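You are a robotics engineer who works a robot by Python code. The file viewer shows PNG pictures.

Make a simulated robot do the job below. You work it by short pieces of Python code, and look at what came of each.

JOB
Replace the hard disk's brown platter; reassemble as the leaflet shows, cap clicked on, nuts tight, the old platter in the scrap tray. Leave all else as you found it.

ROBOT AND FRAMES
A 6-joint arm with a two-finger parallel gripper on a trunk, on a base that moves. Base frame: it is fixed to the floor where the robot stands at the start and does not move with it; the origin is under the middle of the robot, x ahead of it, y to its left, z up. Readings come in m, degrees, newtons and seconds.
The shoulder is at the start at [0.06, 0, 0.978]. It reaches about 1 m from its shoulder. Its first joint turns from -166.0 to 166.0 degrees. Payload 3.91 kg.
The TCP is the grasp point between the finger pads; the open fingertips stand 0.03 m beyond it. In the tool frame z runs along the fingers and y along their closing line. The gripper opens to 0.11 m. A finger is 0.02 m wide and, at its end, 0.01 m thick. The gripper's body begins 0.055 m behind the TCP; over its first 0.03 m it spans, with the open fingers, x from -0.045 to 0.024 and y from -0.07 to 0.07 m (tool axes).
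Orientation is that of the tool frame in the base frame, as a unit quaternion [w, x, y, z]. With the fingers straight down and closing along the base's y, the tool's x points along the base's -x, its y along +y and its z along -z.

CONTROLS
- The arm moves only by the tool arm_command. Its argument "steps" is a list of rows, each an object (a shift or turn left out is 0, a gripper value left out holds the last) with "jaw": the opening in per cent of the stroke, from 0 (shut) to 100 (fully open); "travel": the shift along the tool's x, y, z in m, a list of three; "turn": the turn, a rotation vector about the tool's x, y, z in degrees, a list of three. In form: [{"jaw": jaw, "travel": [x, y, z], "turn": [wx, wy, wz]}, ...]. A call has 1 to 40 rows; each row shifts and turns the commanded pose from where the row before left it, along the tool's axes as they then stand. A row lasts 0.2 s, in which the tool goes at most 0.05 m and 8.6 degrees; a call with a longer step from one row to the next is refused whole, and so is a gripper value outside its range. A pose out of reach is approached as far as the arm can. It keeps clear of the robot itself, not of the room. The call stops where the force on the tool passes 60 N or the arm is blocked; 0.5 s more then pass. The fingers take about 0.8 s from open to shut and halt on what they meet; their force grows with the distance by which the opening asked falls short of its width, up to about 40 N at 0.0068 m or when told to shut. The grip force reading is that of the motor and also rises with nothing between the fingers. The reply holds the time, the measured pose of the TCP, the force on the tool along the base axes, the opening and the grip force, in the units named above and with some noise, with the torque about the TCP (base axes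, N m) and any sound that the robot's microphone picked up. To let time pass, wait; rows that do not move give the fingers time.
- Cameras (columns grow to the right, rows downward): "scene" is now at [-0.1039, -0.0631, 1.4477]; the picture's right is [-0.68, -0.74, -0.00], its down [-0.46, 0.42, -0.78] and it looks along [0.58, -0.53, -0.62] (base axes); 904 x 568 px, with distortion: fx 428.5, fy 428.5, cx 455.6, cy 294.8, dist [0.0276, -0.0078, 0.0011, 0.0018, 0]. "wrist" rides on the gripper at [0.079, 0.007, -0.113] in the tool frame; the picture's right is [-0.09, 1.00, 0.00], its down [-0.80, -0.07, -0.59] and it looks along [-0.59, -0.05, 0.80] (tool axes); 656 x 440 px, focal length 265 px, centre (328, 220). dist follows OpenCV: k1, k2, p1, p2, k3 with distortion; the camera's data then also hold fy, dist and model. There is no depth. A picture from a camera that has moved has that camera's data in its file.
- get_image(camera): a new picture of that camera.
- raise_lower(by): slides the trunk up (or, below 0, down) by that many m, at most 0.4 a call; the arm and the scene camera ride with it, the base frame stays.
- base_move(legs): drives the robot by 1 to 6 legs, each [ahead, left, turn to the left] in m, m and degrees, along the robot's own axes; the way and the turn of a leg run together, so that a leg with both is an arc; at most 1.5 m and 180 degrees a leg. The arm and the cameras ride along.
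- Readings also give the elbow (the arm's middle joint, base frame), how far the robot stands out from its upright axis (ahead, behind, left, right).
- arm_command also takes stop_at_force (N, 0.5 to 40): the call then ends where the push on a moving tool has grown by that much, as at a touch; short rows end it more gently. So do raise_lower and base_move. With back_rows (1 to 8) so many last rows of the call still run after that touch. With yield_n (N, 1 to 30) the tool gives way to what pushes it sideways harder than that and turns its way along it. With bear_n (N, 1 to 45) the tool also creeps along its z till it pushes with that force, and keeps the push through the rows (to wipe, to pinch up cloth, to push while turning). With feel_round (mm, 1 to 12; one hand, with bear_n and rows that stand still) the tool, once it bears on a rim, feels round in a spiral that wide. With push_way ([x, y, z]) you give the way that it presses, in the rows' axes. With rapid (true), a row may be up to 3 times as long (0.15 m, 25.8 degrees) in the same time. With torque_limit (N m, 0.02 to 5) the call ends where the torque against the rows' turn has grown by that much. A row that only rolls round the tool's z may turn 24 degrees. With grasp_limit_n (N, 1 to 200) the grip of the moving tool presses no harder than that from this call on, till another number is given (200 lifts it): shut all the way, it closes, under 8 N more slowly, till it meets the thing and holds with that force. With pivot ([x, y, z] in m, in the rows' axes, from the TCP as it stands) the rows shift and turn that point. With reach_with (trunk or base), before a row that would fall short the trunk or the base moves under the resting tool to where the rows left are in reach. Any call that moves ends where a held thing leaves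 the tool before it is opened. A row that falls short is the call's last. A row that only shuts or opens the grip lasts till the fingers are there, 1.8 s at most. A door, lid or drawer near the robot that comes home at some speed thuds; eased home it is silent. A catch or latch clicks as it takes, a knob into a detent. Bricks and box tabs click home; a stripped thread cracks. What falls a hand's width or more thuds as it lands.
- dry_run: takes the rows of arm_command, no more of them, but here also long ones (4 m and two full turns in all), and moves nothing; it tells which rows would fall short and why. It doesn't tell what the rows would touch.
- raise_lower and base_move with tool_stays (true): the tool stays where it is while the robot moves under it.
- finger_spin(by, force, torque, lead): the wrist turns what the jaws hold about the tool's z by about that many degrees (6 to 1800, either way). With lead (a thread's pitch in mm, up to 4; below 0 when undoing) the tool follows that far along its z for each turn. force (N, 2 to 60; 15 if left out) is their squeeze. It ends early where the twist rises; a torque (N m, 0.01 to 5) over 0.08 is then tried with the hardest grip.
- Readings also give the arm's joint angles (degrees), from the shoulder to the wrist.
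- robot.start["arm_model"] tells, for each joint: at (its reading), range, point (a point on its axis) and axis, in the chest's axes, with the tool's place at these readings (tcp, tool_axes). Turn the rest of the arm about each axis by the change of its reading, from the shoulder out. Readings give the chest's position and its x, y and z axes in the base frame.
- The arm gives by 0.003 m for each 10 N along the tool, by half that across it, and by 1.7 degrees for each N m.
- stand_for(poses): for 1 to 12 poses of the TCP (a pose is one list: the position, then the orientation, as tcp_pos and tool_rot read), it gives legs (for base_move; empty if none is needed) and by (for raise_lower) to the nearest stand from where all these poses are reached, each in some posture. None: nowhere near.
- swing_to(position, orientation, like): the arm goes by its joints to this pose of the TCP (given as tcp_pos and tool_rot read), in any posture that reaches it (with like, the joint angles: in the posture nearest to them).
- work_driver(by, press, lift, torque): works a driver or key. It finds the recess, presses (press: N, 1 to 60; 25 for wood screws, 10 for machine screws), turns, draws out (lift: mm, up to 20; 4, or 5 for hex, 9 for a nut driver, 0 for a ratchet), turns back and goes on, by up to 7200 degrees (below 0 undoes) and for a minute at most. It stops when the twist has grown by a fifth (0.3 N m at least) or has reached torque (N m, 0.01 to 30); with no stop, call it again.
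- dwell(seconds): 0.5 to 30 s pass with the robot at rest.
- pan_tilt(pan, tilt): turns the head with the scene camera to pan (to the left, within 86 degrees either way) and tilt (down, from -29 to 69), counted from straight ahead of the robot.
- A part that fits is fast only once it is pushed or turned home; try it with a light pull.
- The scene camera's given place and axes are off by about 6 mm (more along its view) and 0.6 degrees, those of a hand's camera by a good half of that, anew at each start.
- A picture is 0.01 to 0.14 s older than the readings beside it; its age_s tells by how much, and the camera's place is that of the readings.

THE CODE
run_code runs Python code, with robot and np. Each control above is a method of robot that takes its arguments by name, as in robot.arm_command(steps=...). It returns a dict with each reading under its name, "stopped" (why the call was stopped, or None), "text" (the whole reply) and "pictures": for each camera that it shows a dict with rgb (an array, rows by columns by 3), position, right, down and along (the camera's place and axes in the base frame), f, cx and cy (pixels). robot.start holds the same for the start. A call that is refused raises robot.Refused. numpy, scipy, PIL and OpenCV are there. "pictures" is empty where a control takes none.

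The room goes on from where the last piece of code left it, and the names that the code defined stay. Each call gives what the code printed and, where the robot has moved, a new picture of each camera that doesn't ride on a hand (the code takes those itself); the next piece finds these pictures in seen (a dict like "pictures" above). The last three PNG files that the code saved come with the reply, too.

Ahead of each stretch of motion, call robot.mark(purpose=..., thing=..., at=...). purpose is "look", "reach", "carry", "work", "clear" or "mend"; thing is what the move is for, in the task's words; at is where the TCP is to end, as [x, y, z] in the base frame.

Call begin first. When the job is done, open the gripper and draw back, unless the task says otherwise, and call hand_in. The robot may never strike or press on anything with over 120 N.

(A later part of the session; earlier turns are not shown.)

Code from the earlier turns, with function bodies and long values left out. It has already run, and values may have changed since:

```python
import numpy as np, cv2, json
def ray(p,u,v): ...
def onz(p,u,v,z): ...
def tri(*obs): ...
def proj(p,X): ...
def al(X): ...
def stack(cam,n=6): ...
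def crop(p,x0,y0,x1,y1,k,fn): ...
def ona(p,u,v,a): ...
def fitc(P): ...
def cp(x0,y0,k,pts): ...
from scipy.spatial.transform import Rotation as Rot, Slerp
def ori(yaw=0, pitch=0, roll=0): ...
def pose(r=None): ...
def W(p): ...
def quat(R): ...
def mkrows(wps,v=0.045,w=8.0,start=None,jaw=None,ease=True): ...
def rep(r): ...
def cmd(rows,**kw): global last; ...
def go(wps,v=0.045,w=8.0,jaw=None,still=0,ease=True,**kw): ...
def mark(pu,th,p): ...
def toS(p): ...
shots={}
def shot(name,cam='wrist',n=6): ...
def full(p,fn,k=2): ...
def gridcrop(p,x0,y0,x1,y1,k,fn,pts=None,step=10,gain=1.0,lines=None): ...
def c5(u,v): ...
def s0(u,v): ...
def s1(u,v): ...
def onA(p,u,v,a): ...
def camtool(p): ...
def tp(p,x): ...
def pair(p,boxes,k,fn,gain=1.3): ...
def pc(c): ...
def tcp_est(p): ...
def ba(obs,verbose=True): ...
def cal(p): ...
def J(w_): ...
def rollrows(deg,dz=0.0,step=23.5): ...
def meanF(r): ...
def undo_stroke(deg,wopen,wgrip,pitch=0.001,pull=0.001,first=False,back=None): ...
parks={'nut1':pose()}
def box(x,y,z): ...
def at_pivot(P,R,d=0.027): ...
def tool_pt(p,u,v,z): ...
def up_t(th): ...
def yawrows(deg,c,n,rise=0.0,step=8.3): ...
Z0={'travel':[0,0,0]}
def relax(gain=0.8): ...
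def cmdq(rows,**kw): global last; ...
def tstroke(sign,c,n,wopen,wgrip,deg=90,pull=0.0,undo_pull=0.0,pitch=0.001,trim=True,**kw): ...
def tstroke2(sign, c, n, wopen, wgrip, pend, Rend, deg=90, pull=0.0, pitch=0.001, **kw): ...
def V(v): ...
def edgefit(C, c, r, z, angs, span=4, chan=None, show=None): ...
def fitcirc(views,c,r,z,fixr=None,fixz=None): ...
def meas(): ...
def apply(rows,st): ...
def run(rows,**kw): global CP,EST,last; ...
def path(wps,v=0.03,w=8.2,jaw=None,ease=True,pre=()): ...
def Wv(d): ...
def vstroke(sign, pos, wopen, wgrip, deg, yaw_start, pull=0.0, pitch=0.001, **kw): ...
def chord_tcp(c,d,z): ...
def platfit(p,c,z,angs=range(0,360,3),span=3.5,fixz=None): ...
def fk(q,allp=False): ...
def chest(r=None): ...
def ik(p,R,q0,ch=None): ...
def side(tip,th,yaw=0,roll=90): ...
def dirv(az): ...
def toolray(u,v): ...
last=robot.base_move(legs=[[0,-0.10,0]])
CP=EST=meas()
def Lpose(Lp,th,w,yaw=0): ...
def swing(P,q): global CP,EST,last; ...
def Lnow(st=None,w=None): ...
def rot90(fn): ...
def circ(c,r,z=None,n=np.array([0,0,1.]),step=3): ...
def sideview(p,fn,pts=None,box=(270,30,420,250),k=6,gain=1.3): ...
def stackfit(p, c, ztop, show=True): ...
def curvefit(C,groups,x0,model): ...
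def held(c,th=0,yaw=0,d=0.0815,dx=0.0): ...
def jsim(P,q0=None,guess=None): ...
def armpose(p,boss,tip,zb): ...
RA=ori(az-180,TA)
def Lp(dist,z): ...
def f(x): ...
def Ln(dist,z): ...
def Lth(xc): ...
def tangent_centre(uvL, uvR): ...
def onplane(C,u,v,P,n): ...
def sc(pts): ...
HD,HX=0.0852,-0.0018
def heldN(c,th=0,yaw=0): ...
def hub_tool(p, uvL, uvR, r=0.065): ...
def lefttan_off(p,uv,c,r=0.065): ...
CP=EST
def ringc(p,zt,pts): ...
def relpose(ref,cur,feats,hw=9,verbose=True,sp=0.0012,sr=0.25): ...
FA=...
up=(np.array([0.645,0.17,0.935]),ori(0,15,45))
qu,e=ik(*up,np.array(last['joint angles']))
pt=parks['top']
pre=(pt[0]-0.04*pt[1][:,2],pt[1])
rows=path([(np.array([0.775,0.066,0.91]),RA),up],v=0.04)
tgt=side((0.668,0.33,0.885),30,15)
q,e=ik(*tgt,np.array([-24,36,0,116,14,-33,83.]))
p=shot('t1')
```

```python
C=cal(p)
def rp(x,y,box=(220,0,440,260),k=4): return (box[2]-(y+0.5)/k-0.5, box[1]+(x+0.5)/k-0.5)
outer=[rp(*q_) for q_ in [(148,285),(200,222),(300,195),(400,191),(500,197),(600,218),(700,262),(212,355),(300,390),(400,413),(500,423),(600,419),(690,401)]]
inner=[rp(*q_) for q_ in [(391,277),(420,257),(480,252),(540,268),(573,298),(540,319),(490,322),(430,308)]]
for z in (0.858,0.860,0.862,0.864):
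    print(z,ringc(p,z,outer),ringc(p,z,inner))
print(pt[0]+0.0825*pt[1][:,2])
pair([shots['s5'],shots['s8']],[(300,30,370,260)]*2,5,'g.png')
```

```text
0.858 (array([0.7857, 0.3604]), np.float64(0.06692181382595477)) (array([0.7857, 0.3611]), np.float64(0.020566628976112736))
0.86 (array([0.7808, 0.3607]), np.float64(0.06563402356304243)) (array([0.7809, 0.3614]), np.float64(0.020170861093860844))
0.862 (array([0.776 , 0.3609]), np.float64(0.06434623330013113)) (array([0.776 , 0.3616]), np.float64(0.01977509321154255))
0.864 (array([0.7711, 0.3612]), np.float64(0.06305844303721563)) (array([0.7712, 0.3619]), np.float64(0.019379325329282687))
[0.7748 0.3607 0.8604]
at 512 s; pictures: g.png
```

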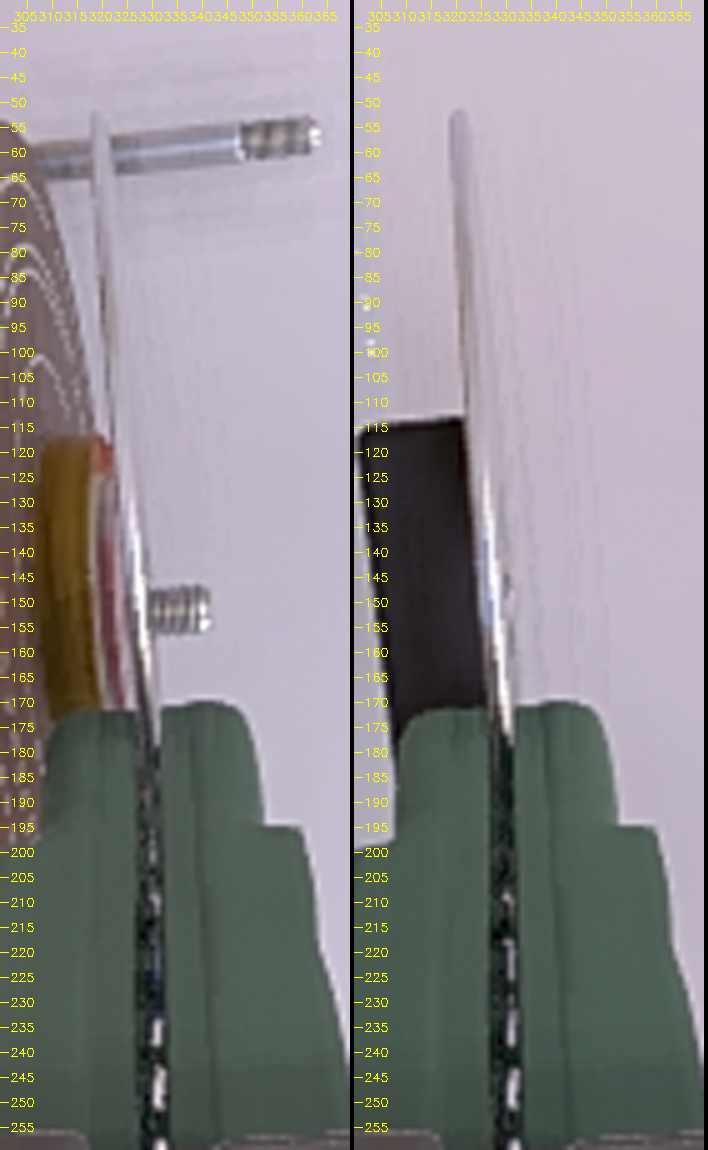

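```python
RT=ori(15,90,90);gt=np.array([0.6951,0.3392,0.8604])
rows=path([(gt-0.04*RT[:,2]+[0,0,0.008],ori(15,83,90)),(gt-0.02*RT[:,2],RT)],v=0.02);rows[0]['jaw']=J(0.008)
run(rows)
p=shot('t2');sideview(p,'sv.png',box=(280,30,380,260),k=6)
```

```text
513.4 est [0.6763 0.3324 0.8616] err [ 0.5 -1.7  1.2] F [-0.2  0.9  0.4] T [-0.01  0.02 -0.01] w 0.0085 g 0.0 J6 88.9
at 513 s; pictures: scene, sv.png
```

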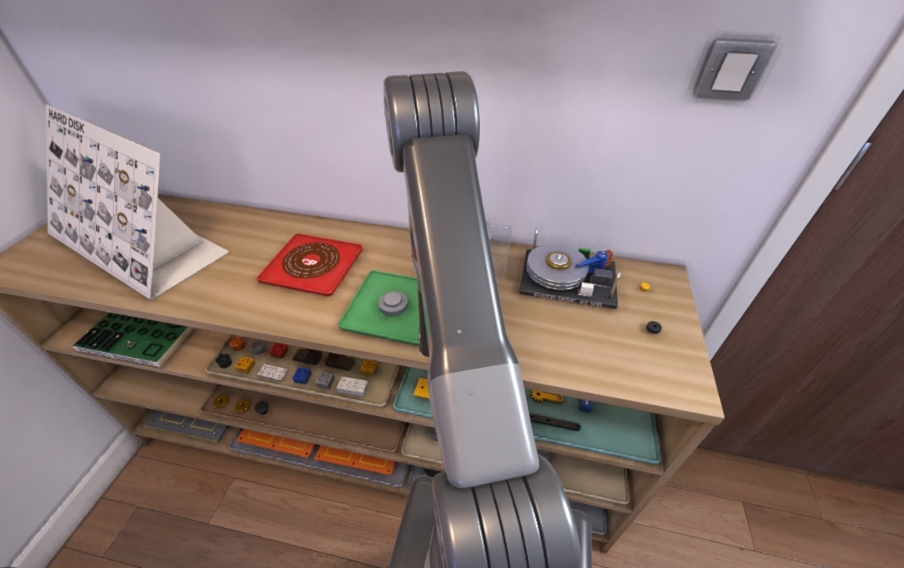

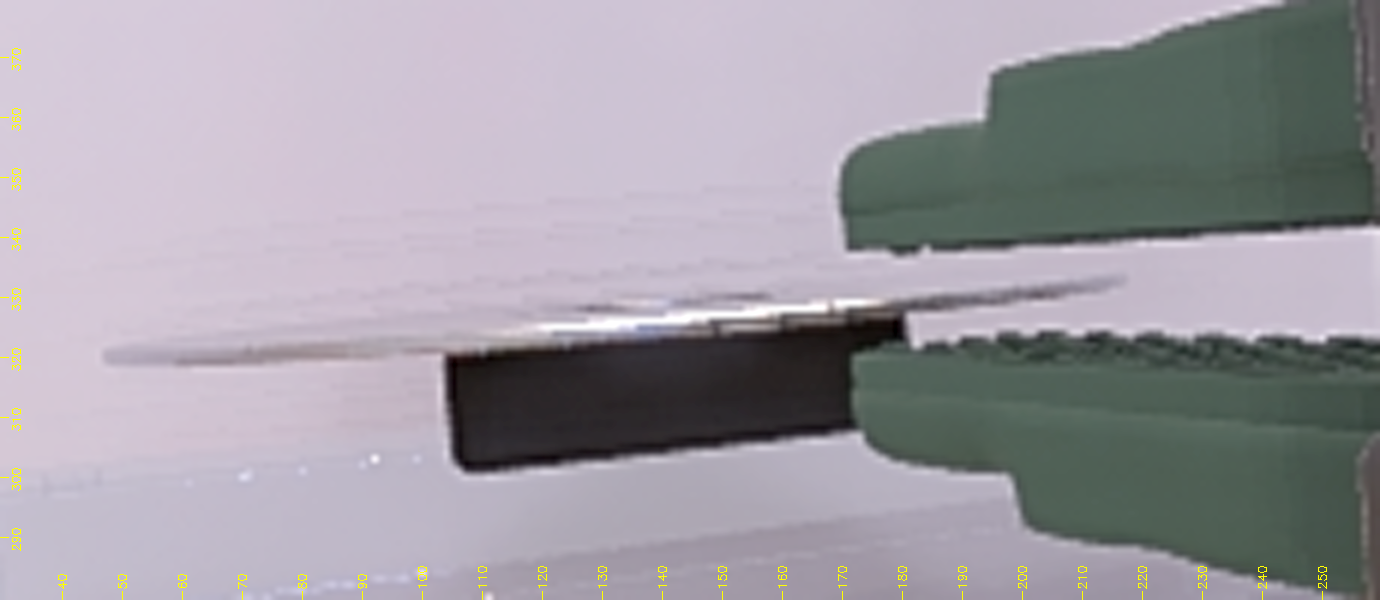

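```python
tc=tangent_centre((320.2,46.3),(332.8,217.5));print(tc, EST[0]+EST[1]@np.array([tc[0],0,tc[1]]),CP[0],HD,HX)
```

```text
[0.0014 0.1062] [0.7785 0.3613 0.8616] [0.676  0.3334 0.8608] 0.0852 -0.0018
at 513 s; pictures: none, as the robot has not moved
```

```python
rows=[V((0.0007,-0.0004,0.004)),V((0.0007,-0.0003,0.007)),V((0,0,0.007)),V((0,0,0.004)),Z0,{'jaw':0},Z0]
run(rows)
p=shot('t3');sideview(p,'sv.png',box=(280,30,380,260),k=6)
```

```text
515.2 est [0.6963 0.3404 0.861 ] err [-0.6 -0.1  0.9] F [ 0.1 -0.2  0. ] T [0.01 0.   0.01] w 0.0013 g 40.0 J6 88.4
at 515 s; pictures: scene, sv.png
```

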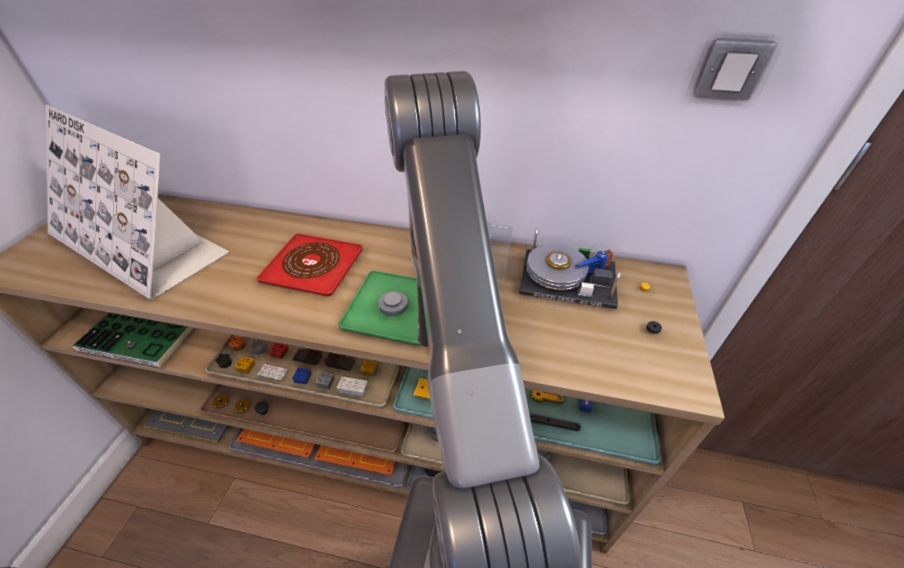

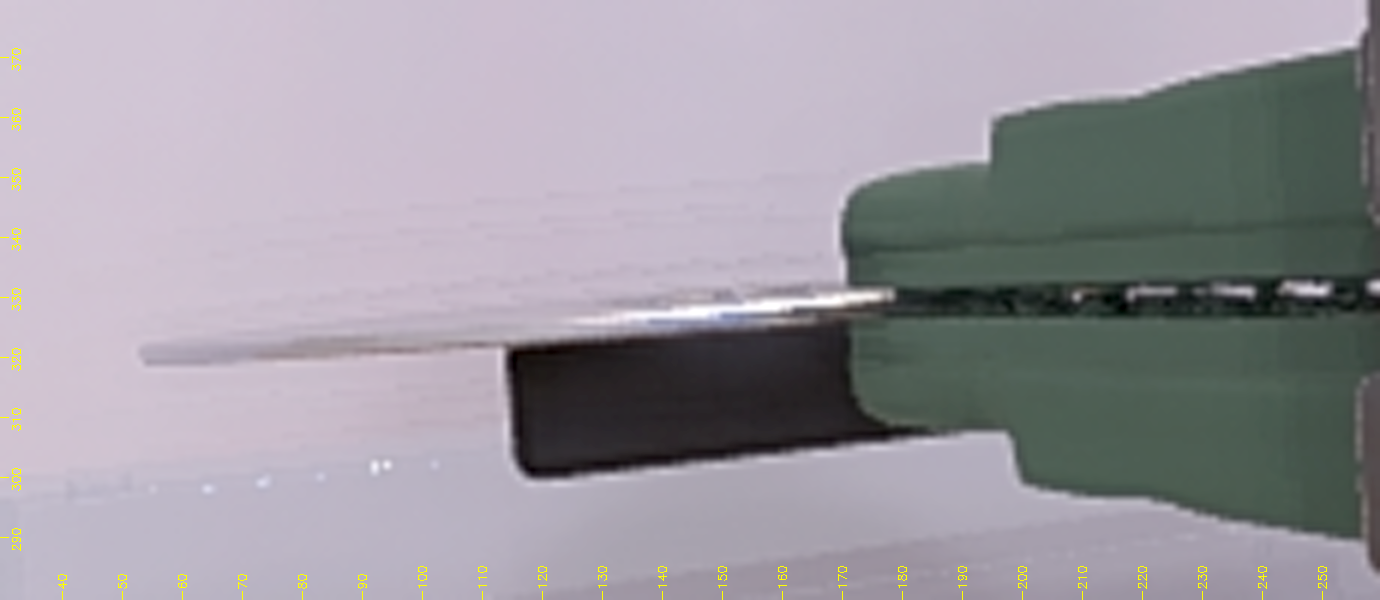

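```python
HD,HX=0.0848,-0.0003
mark('carry','top platter onto the hub',(0.669,0.148,0.844))
c0=CP[0]+HD*CP[1][:,2]+HX*CP[1][:,0]
wps=[heldN(c0+[0,0,0.012],0,15),heldN((0.772,0.34,0.892),0,14),heldN((0.755,0.175,0.892),1,2),heldN((0.7537,0.148,0.882),2,0),heldN((0.7537,0.1475,0.858),3,0)]
run(path(wps,v=0.025,w=5))
p=shot('t4');sideview(p,'sv.png',box=(270,30,380,260),k=6)
pair([shots['n10'],shots['t3'],shots['t4']],[(305,40,335,75)]*3,14,'g.png',gain=0.8)
```

```text
517.7 est [0.6696 0.1477 0.8613] err [ 0.6 -0.1 -1.2] F [ 0.4  0.3 -0.9] T [ 0.    0.04 -0.02] w 0.0013 g 40.2 J6 90.1
at 518 s; pictures: scene, sv.png, g.png
```

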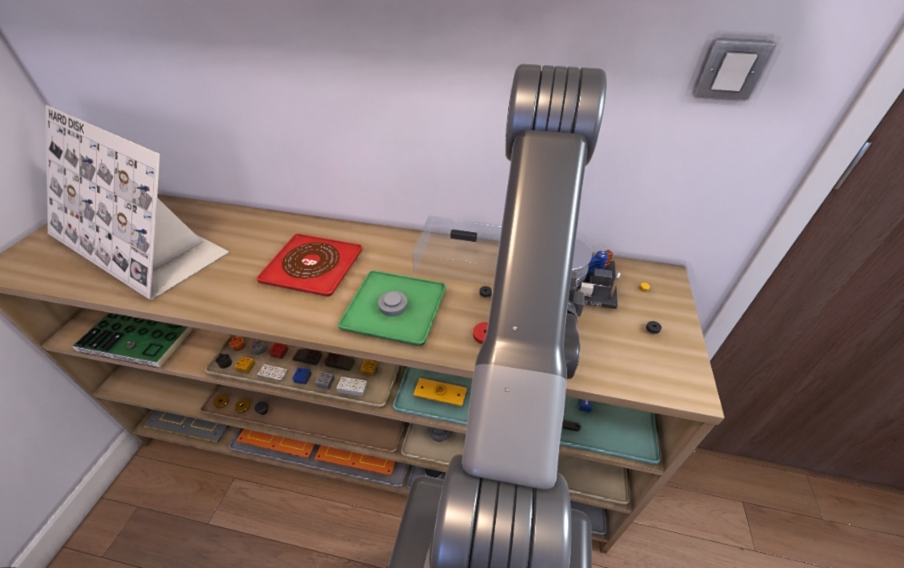

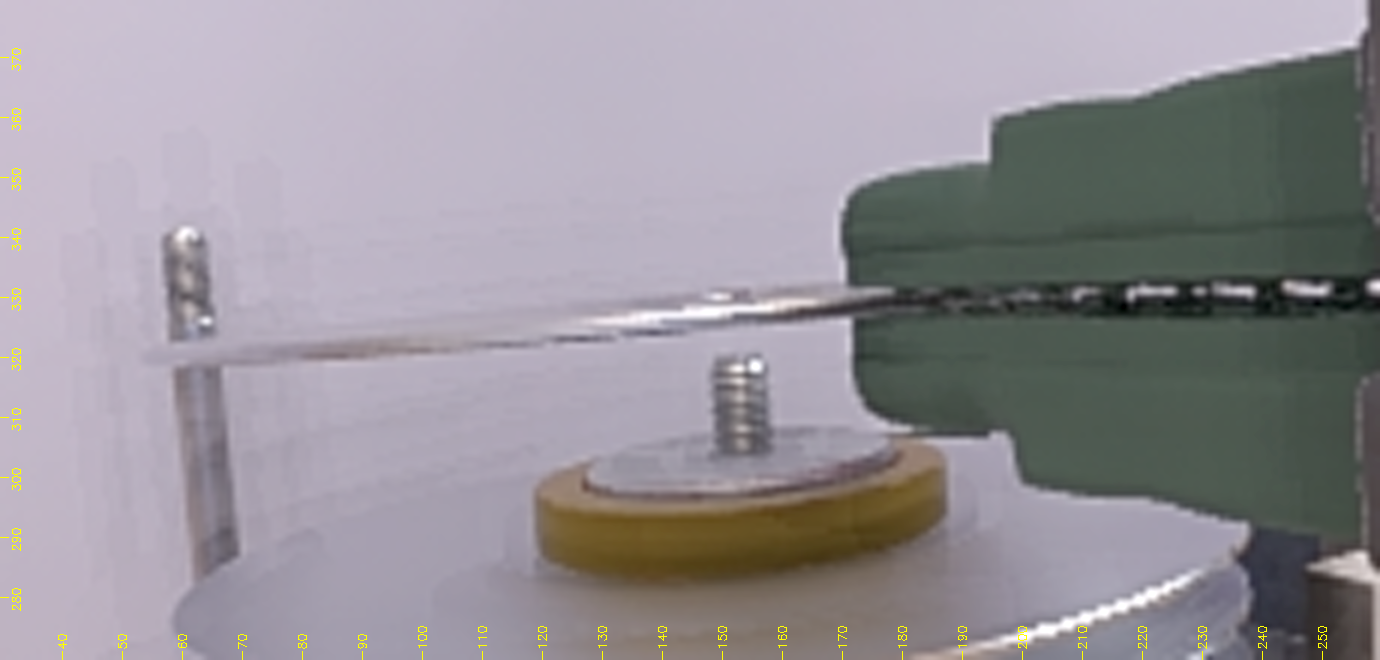

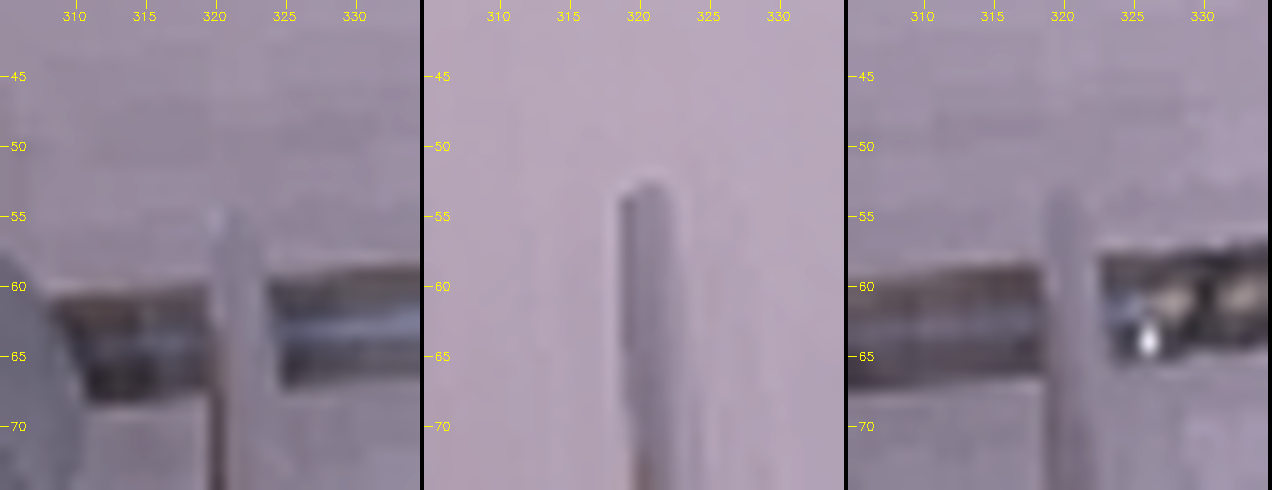

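```python
p=shots['t4'];t,R=EST
h=hub_tool(p,(276,58.3),(287,238));h2=hub_tool(p,(295,118.7),(301,187.4),r=0.026);print('hub',h,h2)
for n,uv in(('t4',(312,153.0)),('n10',(348,152.0)),('n9',(341,152.4))):
    C=cal(shots[n]);o,d=ray(C,*uv);X=o+d*(0.7537-o[0])/d[0];tt,RR=C['est']
    hx=-0.0009 if n=='t4' else -0.0018; hd=0.0848 if n=='t4' else 0.0852
    c=tt+hd*RR[:,2]+hx*RR[:,0];d2=d[:2]/np.linalg.norm(d[:2]);nn=np.array([-d2[1],d2[0]])
    print(n,'stud',X,'centre',c,'across-ray offset mm',round(1000*(c[:2]-X[:2])@nn,2))
print(CP[0])
```

```text
hub [0.7549 0.1466] [0.7555 0.1466]
t4 stud [0.7537 0.1475 0.843 ] centre [0.7543 0.1472 0.8568] across-ray offset mm -0.09
n10 stud [0.7537 0.1472 0.8441] centre [0.753  0.1475 0.8302] across-ray offset mm 0.08
n9 stud [0.7537 0.1485 0.8436] centre [0.7539 0.1485 0.8351] across-ray offset mm 0.09
[0.6692 0.1478 0.862 ]
at 518 s; pictures: none, as the robot has not moved
```

```python
rows=[Wv((0.0003,-0.0002,-0.004)),Wv((0,0,-0.005)),Wv((0,0,-0.004))]+[Wv((0,0,-0.0015))]*5+[Z0]
run(rows,stop_at_force=2.5)
p=shot('t5');sideview(p,'sv.png',box=(290,30,360,260),k=6)
sideview(p,'g.png',box=(305,105,350,185),k=16)
```

```text
519.7 est [0.6697 0.1475 0.8418] err [ 0.2 -0.1  0.3] F [0.9 0.2 1.1] T [ 0.   -0.2   0.06] w 0.0013 g 39.7 J6 90.1
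at 520 s; pictures: scene, sv.png, g.png
```

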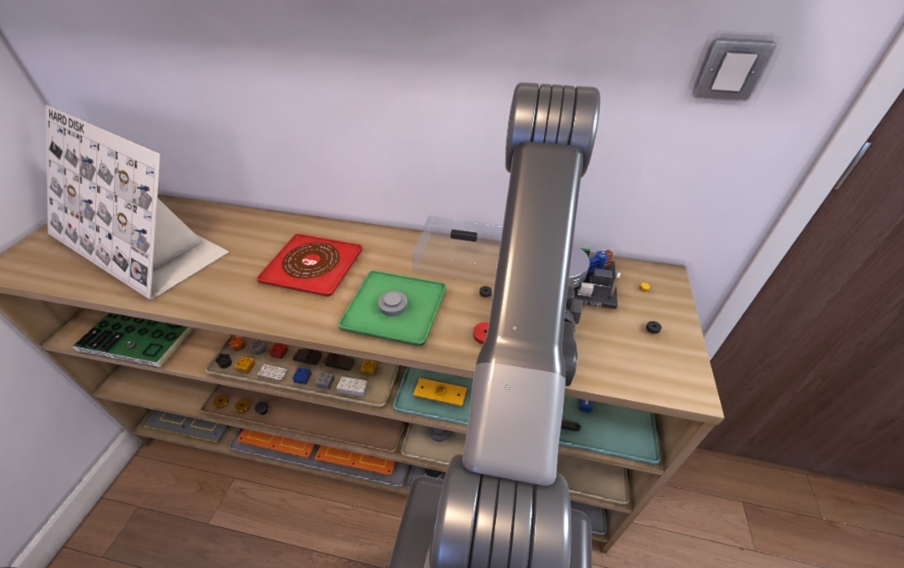

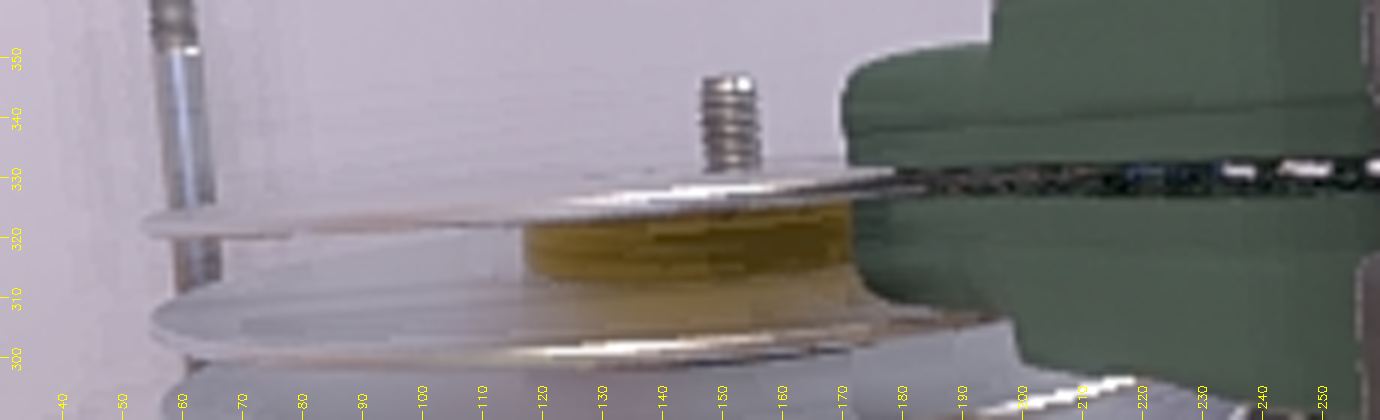

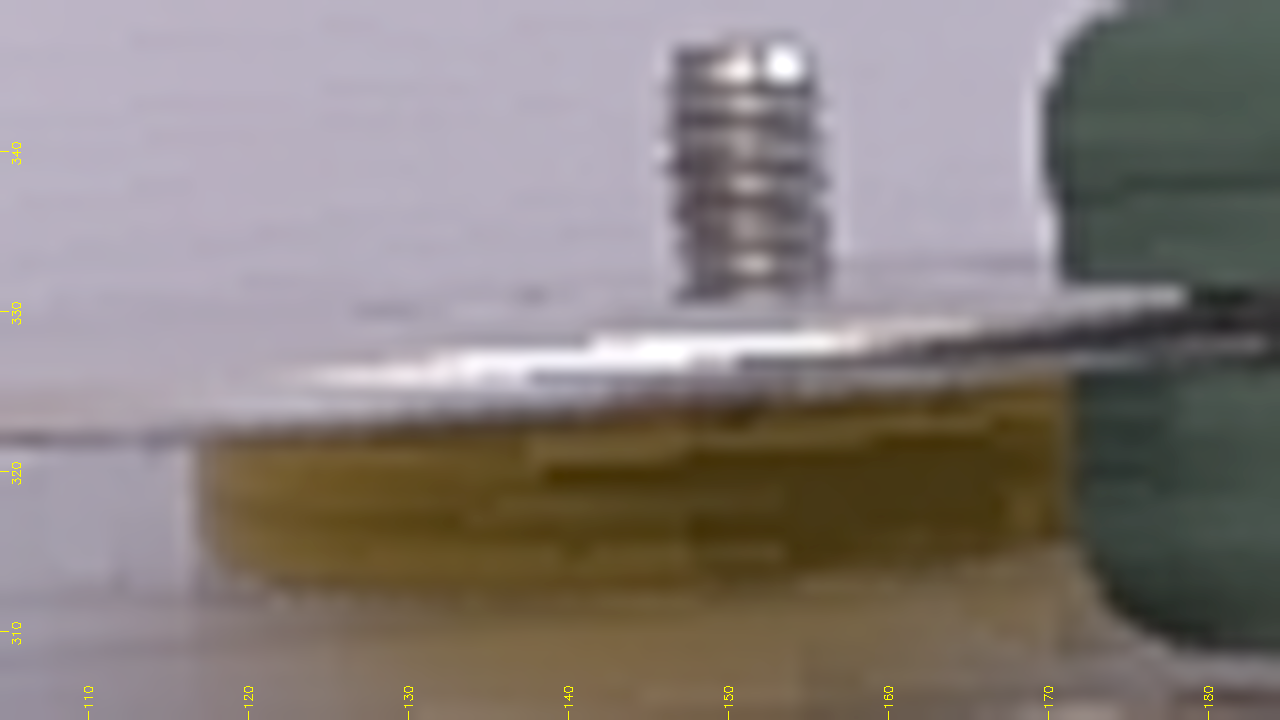

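```python
mark('clear','top platter',(0.640,0.1475,0.846))
rows=[{'jaw':J(0.0065),'travel':[0,0.0008,0]},V((0,0.0007,0)),Z0]
rows+=[Wv((-0.002,0,0)),Wv((-0.003,0,0)),Wv((-0.004,0,0)),Wv((-0.005,0,0)),Wv((-0.008,0,0.001)),Wv((-0.007,0,0.002))]
run(rows)
p=shot('t6');sideview(p,'sv.png',box=(260,30,370,260),k=6)
```

```text
522.3 est [0.6404 0.1473 0.8454] err [-0.3 -0.3 -0.7] F [-0.2  0.7 -0.3] T [ 0.01 -0.    0.02] w 0.0063 g 0.2 J6 90.2
at 522 s; pictures: scene, sv.png
```

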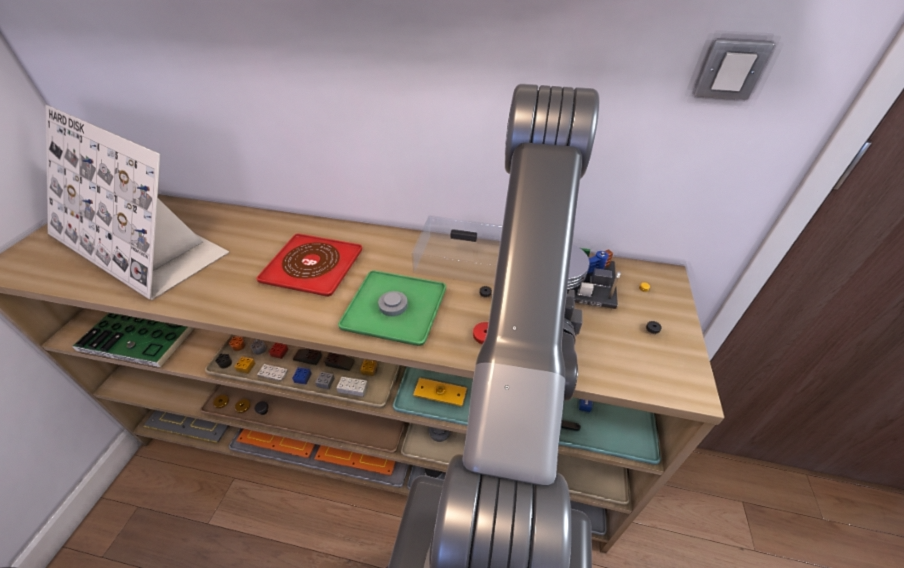

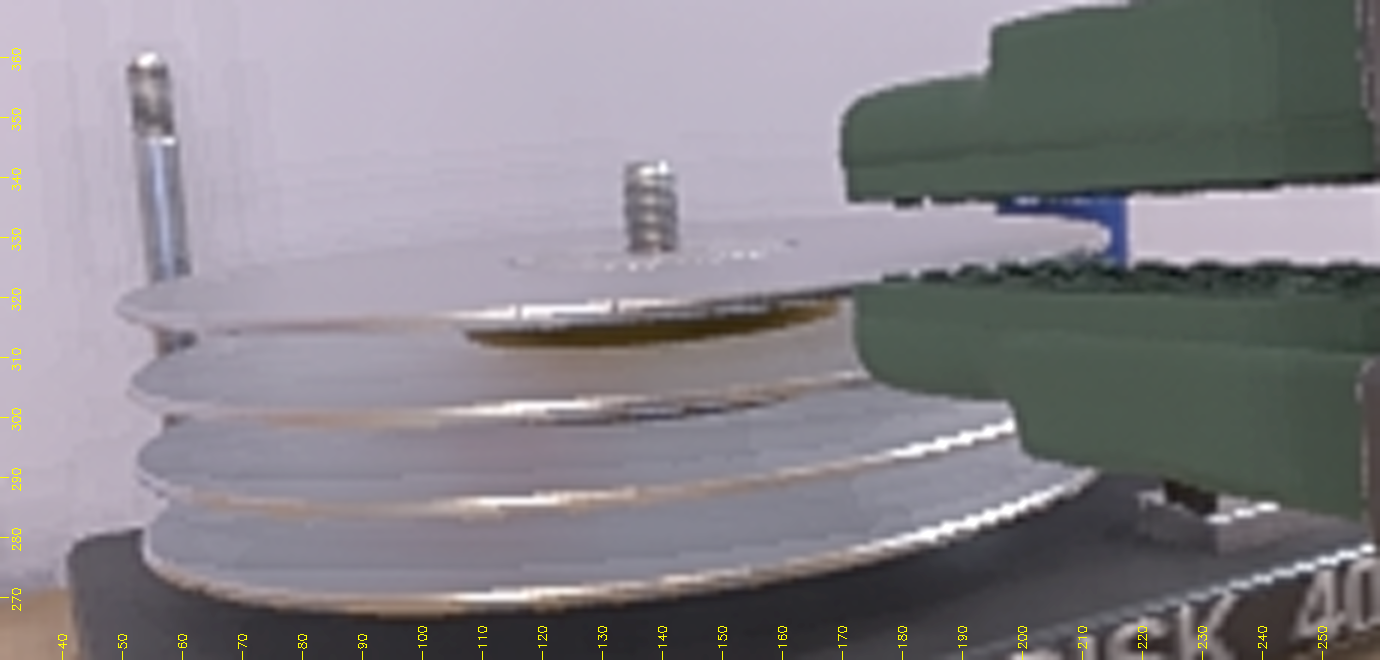

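```python
RY=ori(0,4);gy=np.array([0.7604,-0.045,0.8104]);print(parks['cap'][0],Rot.from_matrix(parks['cap'][1]@RY.T).as_rotvec(degrees=True))
for m1 in [side((0.67,0.13,0.935),32,0),side((0.68,0.10,0.945),32,-5)]:
    q1,e=ik(*m1,np.array(last['joint angles']));print(q1.round(0),e)
    for z in (0.93,):
        q2=jsim((np.array([0.752,-0.04,z]),RY),q1,np.array([15,55,0,60,0,60,-15.]))
for n in ('y1','y2','y3','y4','y5','y6'): print(n,cal(shots[n])['est'][0],shots[n]['w'])
```

```text
[ 0.7604 -0.045   0.8104] [ 0.0793  0.0732 -0.2157]
[  2.  28.   0. 118.  -4. -24.  93.] 1.4938735541538104e-10
[ 17.  51.   0.  56.   1.  69. -17.] 0.0
  tip [0.67  0.13  0.935] cam [0.543 0.22  1.014] rail [0.565 0.13  0.937]
  tip [0.697 0.107 0.919] cam [0.572 0.201 0.996] rail [0.594 0.099 0.934]
  tip [0.72  0.084 0.905] cam [0.593 0.177 0.983] rail [0.62  0.069 0.936]
  tip [0.737 0.061 0.896] cam [0.609 0.148 0.978] rail [0.645 0.038 0.942]
  tip [0.749 0.038 0.889] cam [0.621 0.115 0.98 ] rail [0.669 0.008 0.95 ]
  tip [0.756 0.017 0.886] cam [0.63  0.08  0.989] rail [ 0.691 -0.02   0.96 ]
  tip [ 0.76  -0.004  0.887] cam [0.637 0.042 1.004] rail [ 0.712 -0.047  0.97 ]
  tip [ 0.759 -0.022  0.892] cam [0.645 0.002 1.023] rail [ 0.732 -0.072  0.98 ]
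  tip [ 0.754 -0.04   0.9  ] cam [ 0.654 -0.04   1.043] rail [ 0.748 -0.094  0.99 ]
[  4.  27.   0. 114.   2. -20.  88.] 1.0407259634674005e-10
[ 17.  51.   0.  56.   1.  69. -17.] 0.0
  tip [0.68  0.1   0.945] cam [0.561 0.201 1.024] rail [0.576 0.109 0.947]
  tip [0.705 0.084 0.929] cam [0.585 0.185 1.007] rail [0.601 0.083 0.944]
  tip [0.725 0.067 0.915] cam [0.603 0.164 0.995] rail [0.625 0.056 0.945]
  tip [0.741 0.05  0.905] cam [0.616 0.139 0.989] rail [0.649 0.029 0.95 ]
  tip [0.752 0.032 0.897] cam [0.625 0.109 0.989] rail [0.671 0.002 0.957]
  tip [0.758 0.013 0.893] cam [0.632 0.075 0.996] rail [ 0.693 -0.025  0.965]
  tip [ 0.761 -0.005  0.892] cam [0.638 0.039 1.009] rail [ 0.713 -0.05   0.974]
  tip [ 0.759 -0.023  0.894] cam [ 0.645 -0.     1.025] rail [ 0.732 -0.073  0.982]
  tip [ 0.754 -0.04   0.9  ] cam [ 0.654 -0.04   1.043] rail [ 0.748 -0.094  0.99 ]
y1 [0.782  0.0544 0.8938] 0.0357
y2 [0.7892 0.0562 0.8675] 0.0318
y3 [0.7866 0.0564 0.8691] 0.0188
y4 [0.7859 0.0567 0.8781] 0.0188
y5 [0.7846 0.0389 0.8983] 0.0188
y6 [ 0.7604 -0.045   0.8104] 0.0188
at 522 s; pictures: none, as the robot has not moved
```

```python
mark('reach','yellow cap',gy)
m1=side((0.67,0.13,0.935),32,0)
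rows=path([m1],v=0.03,w=8.2);rows[1]['jaw']=J(0.03)
run(rows)
PY=(np.array([0.753,-0.04,0.93]),RY)
q2,e=ik(*PY,np.array([17,51,0,56,1,69,-17.]));swing(PY,q2)
run(path([(gy+[0,0,0.06],RY),(gy+[0,0,0.025],RY)],v=0.035))
p=shot('y7');pair([shots['y6'],shots['y7']],[(290,130,380,240)]*2,7,'g.png')
```

```text
523.9 est [0.6457 0.1294 0.9511] err [ 1.1 -0.6  0.2] F [-0.2 -0.9 -0.7] T [0.   0.01 0.  ] w 0.0303 g 0.0 J6 92.5  
t 527.1 p [ 0.7519 -0.0403  0.9288] x [-0.997  0.006 -0.071] z [ 0.071  0.002 -0.997] F [ 0.2  0.6 -0.2] T [0.01 0.02 0.01] w 0.0303 g 0.1 J [16.6, 50.8, 0.0, 55.9, 1.4, 69.4, -17.0] stop None
528.3 est [ 0.7609 -0.0432  0.8363] err [0.5 1.8 0.9] F [ 0.7 -0.5 -1. ] T [ 0.01  0.03 -0.01] w 0.0303 g 0.1 J6 -17.6
at 528 s; pictures: scene, g.png
```

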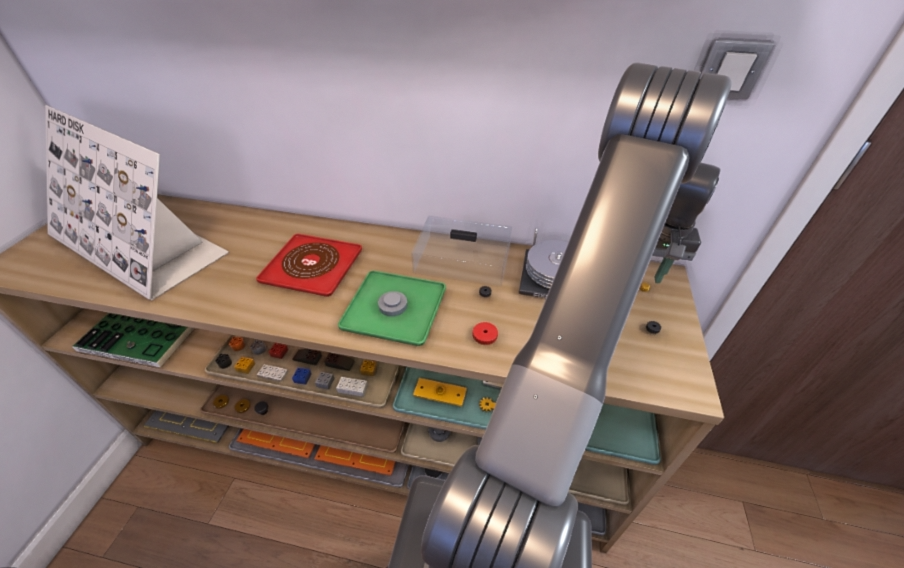

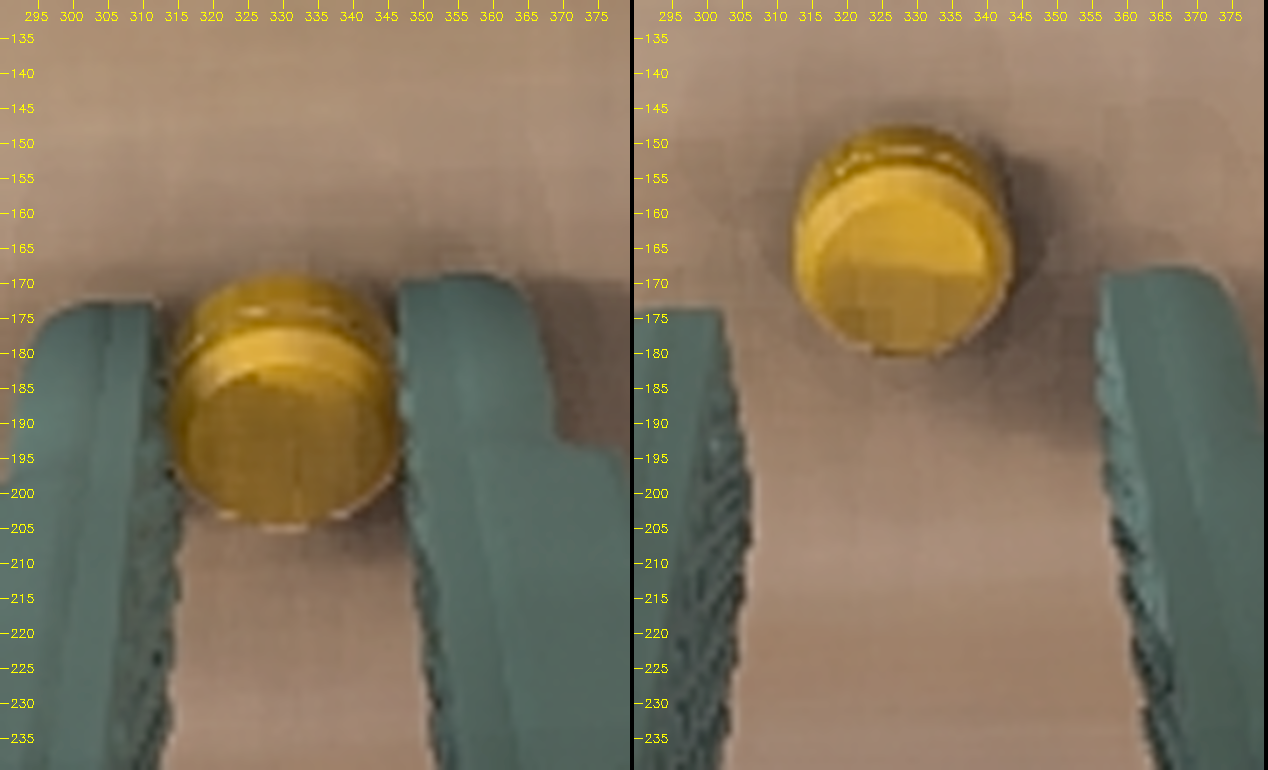

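```python
print(onz(cal(shots['y7']),328.2,169.2,0.7895),onz(cal(shots['y6']),330.0,193.3,0.7895),EST[0],CP[0])
pair([shots['y1'],shots['y2'],shots['y3'],shots['y4']],[(300,130,360,230)]*4,6,'g.png')
full(shots['y3'],'w.png')
```

```text
[ 0.761  -0.0442  0.7895] [ 0.7616 -0.0451  0.7895] [ 0.7609 -0.0432  0.8363] [ 0.7606 -0.0444  0.8357]
at 528 s; pictures: g.png, w.png
```

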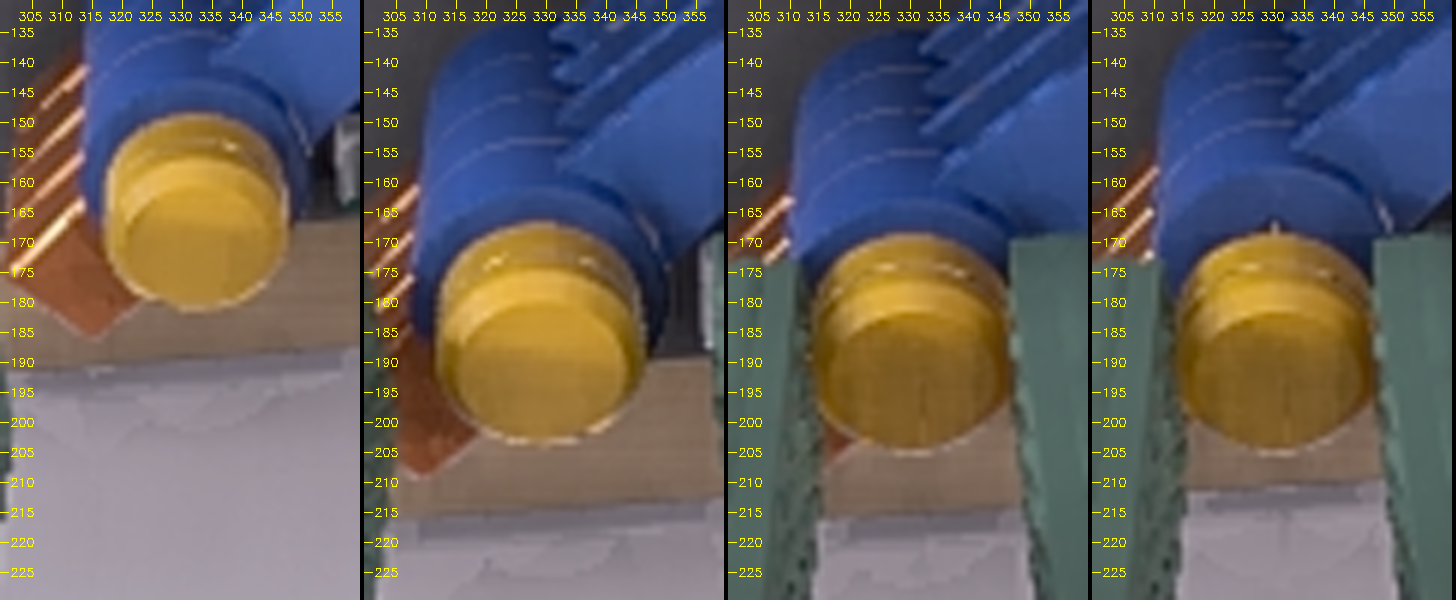

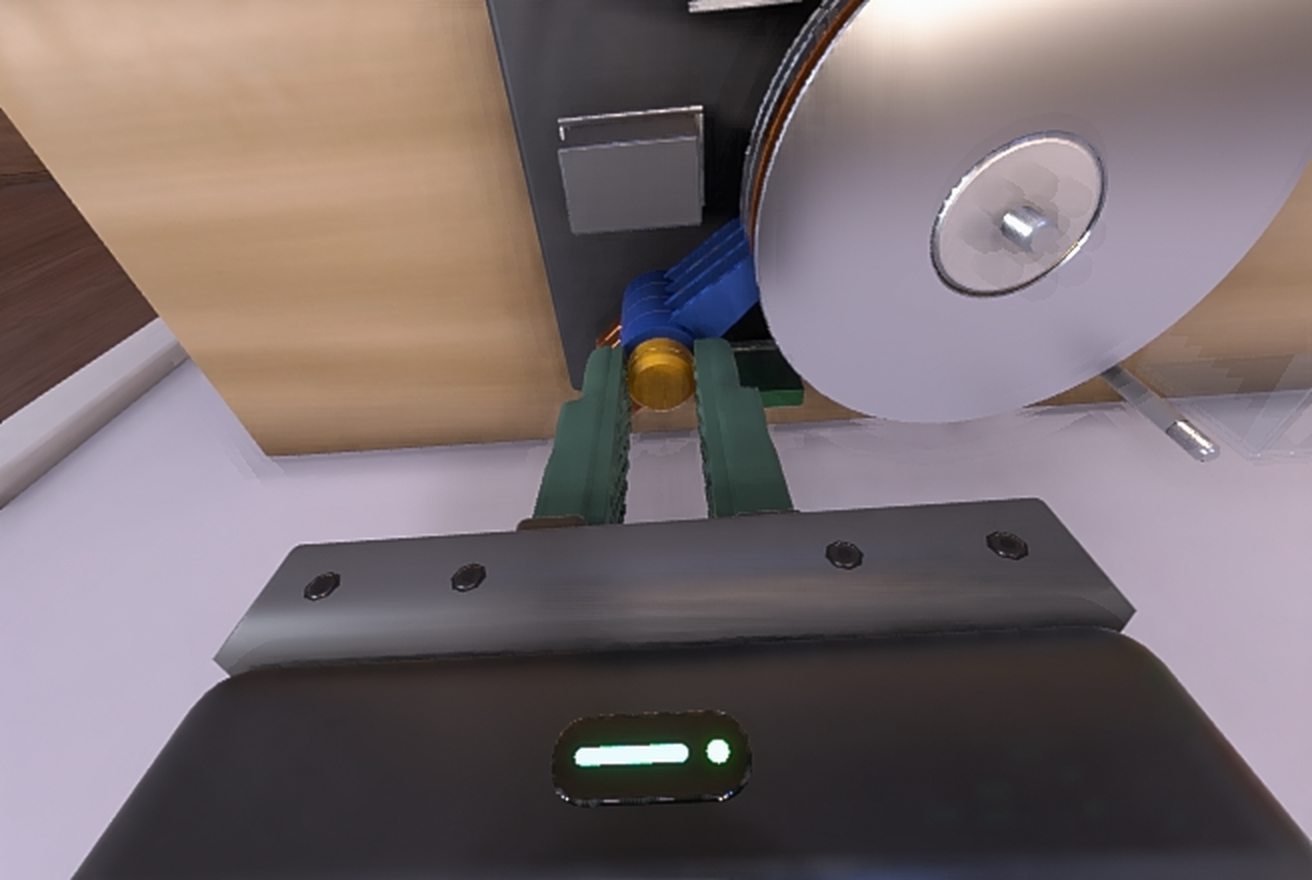

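```python
g=np.array([0.7599,-0.0449,0.8102])
run(path([(g,RY)],v=0.015)+[{'jaw':J(0.012)},Z0])
p=shot('y8');sy=np.array([0.7866,0.0564,0.8691])
if 0.017<last['gripper_width']<0.021:
    mark('carry','yellow cap onto the post',sy)
    run(path([(g+[0,0,0.05],RY),(np.array([0.766,-0.025,0.897]),RY),(sy+[-0.002,-0.008,0.029],RY),(sy+[0,0,0.0135],RY)],v=0.03))
    p=shot('y9');pair([shots['y3'],shots['y8'],shots['y9']],[(300,130,360,230)]*3,7,'g.png');full(p,'w.png')
    FY=[(513,115,0.845,0.004),(602,225,0.8665,0.002),(280,75,0.826,0.004),(347,69,0.826,0.004),(285,116,0.826,0.004),(350,111,0.826,0.004),(280,60,0.80,0.01),(351,53,0.80,0.01),(345,6,0.80,0.01),(401,202,0.826,0.01),(286,193,0.793,0.004),(132,228,0.78,0.004),(300,171,0.80,0.01),(313,143,0.80,0.01),(333,138,0.80,0.01)]
    t2,R2=relpose(shots['y3'],shots['y9'],FY)
```

```text
530.6 est [ 0.7606 -0.0459  0.812 ] err [ 0.7 -1.   1.8] F [ 0.  -0.2  0. ] T [ 0.01 -0.03 -0.03] w 0.0186 g 40.0 J6 -17.8  
532.6 est [0.7852 0.0584 0.8812] err [-1.4  2.  -1.4] F [-1.4 -0.2 -0.1] T [-0.01 -0.   -0.01] w 0.0186 g 40.2 J6 -7.9  
n 12 res [0.1 0.3 0.4 0.6 0.2 0.4 0.1 0.  1.5 0.6 0.1 0.5] dz [ 1.2  0.5  0.4 -1.6  0.9 -2.4  0.9 -0.   0.9 -0.6  4.9  2.6]
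true [0.7854 0.0585 0.8825] corr mm [0.17 0.08 1.31] sd [0.19 0.17 0.25] rot [ 0.03 -0.12  0.05]
to ref mm [  1.21  -2.03 -13.45] rot to ref [-0.34  0.07  0.16]
at 533 s; pictures: scene, g.png, w.png
```

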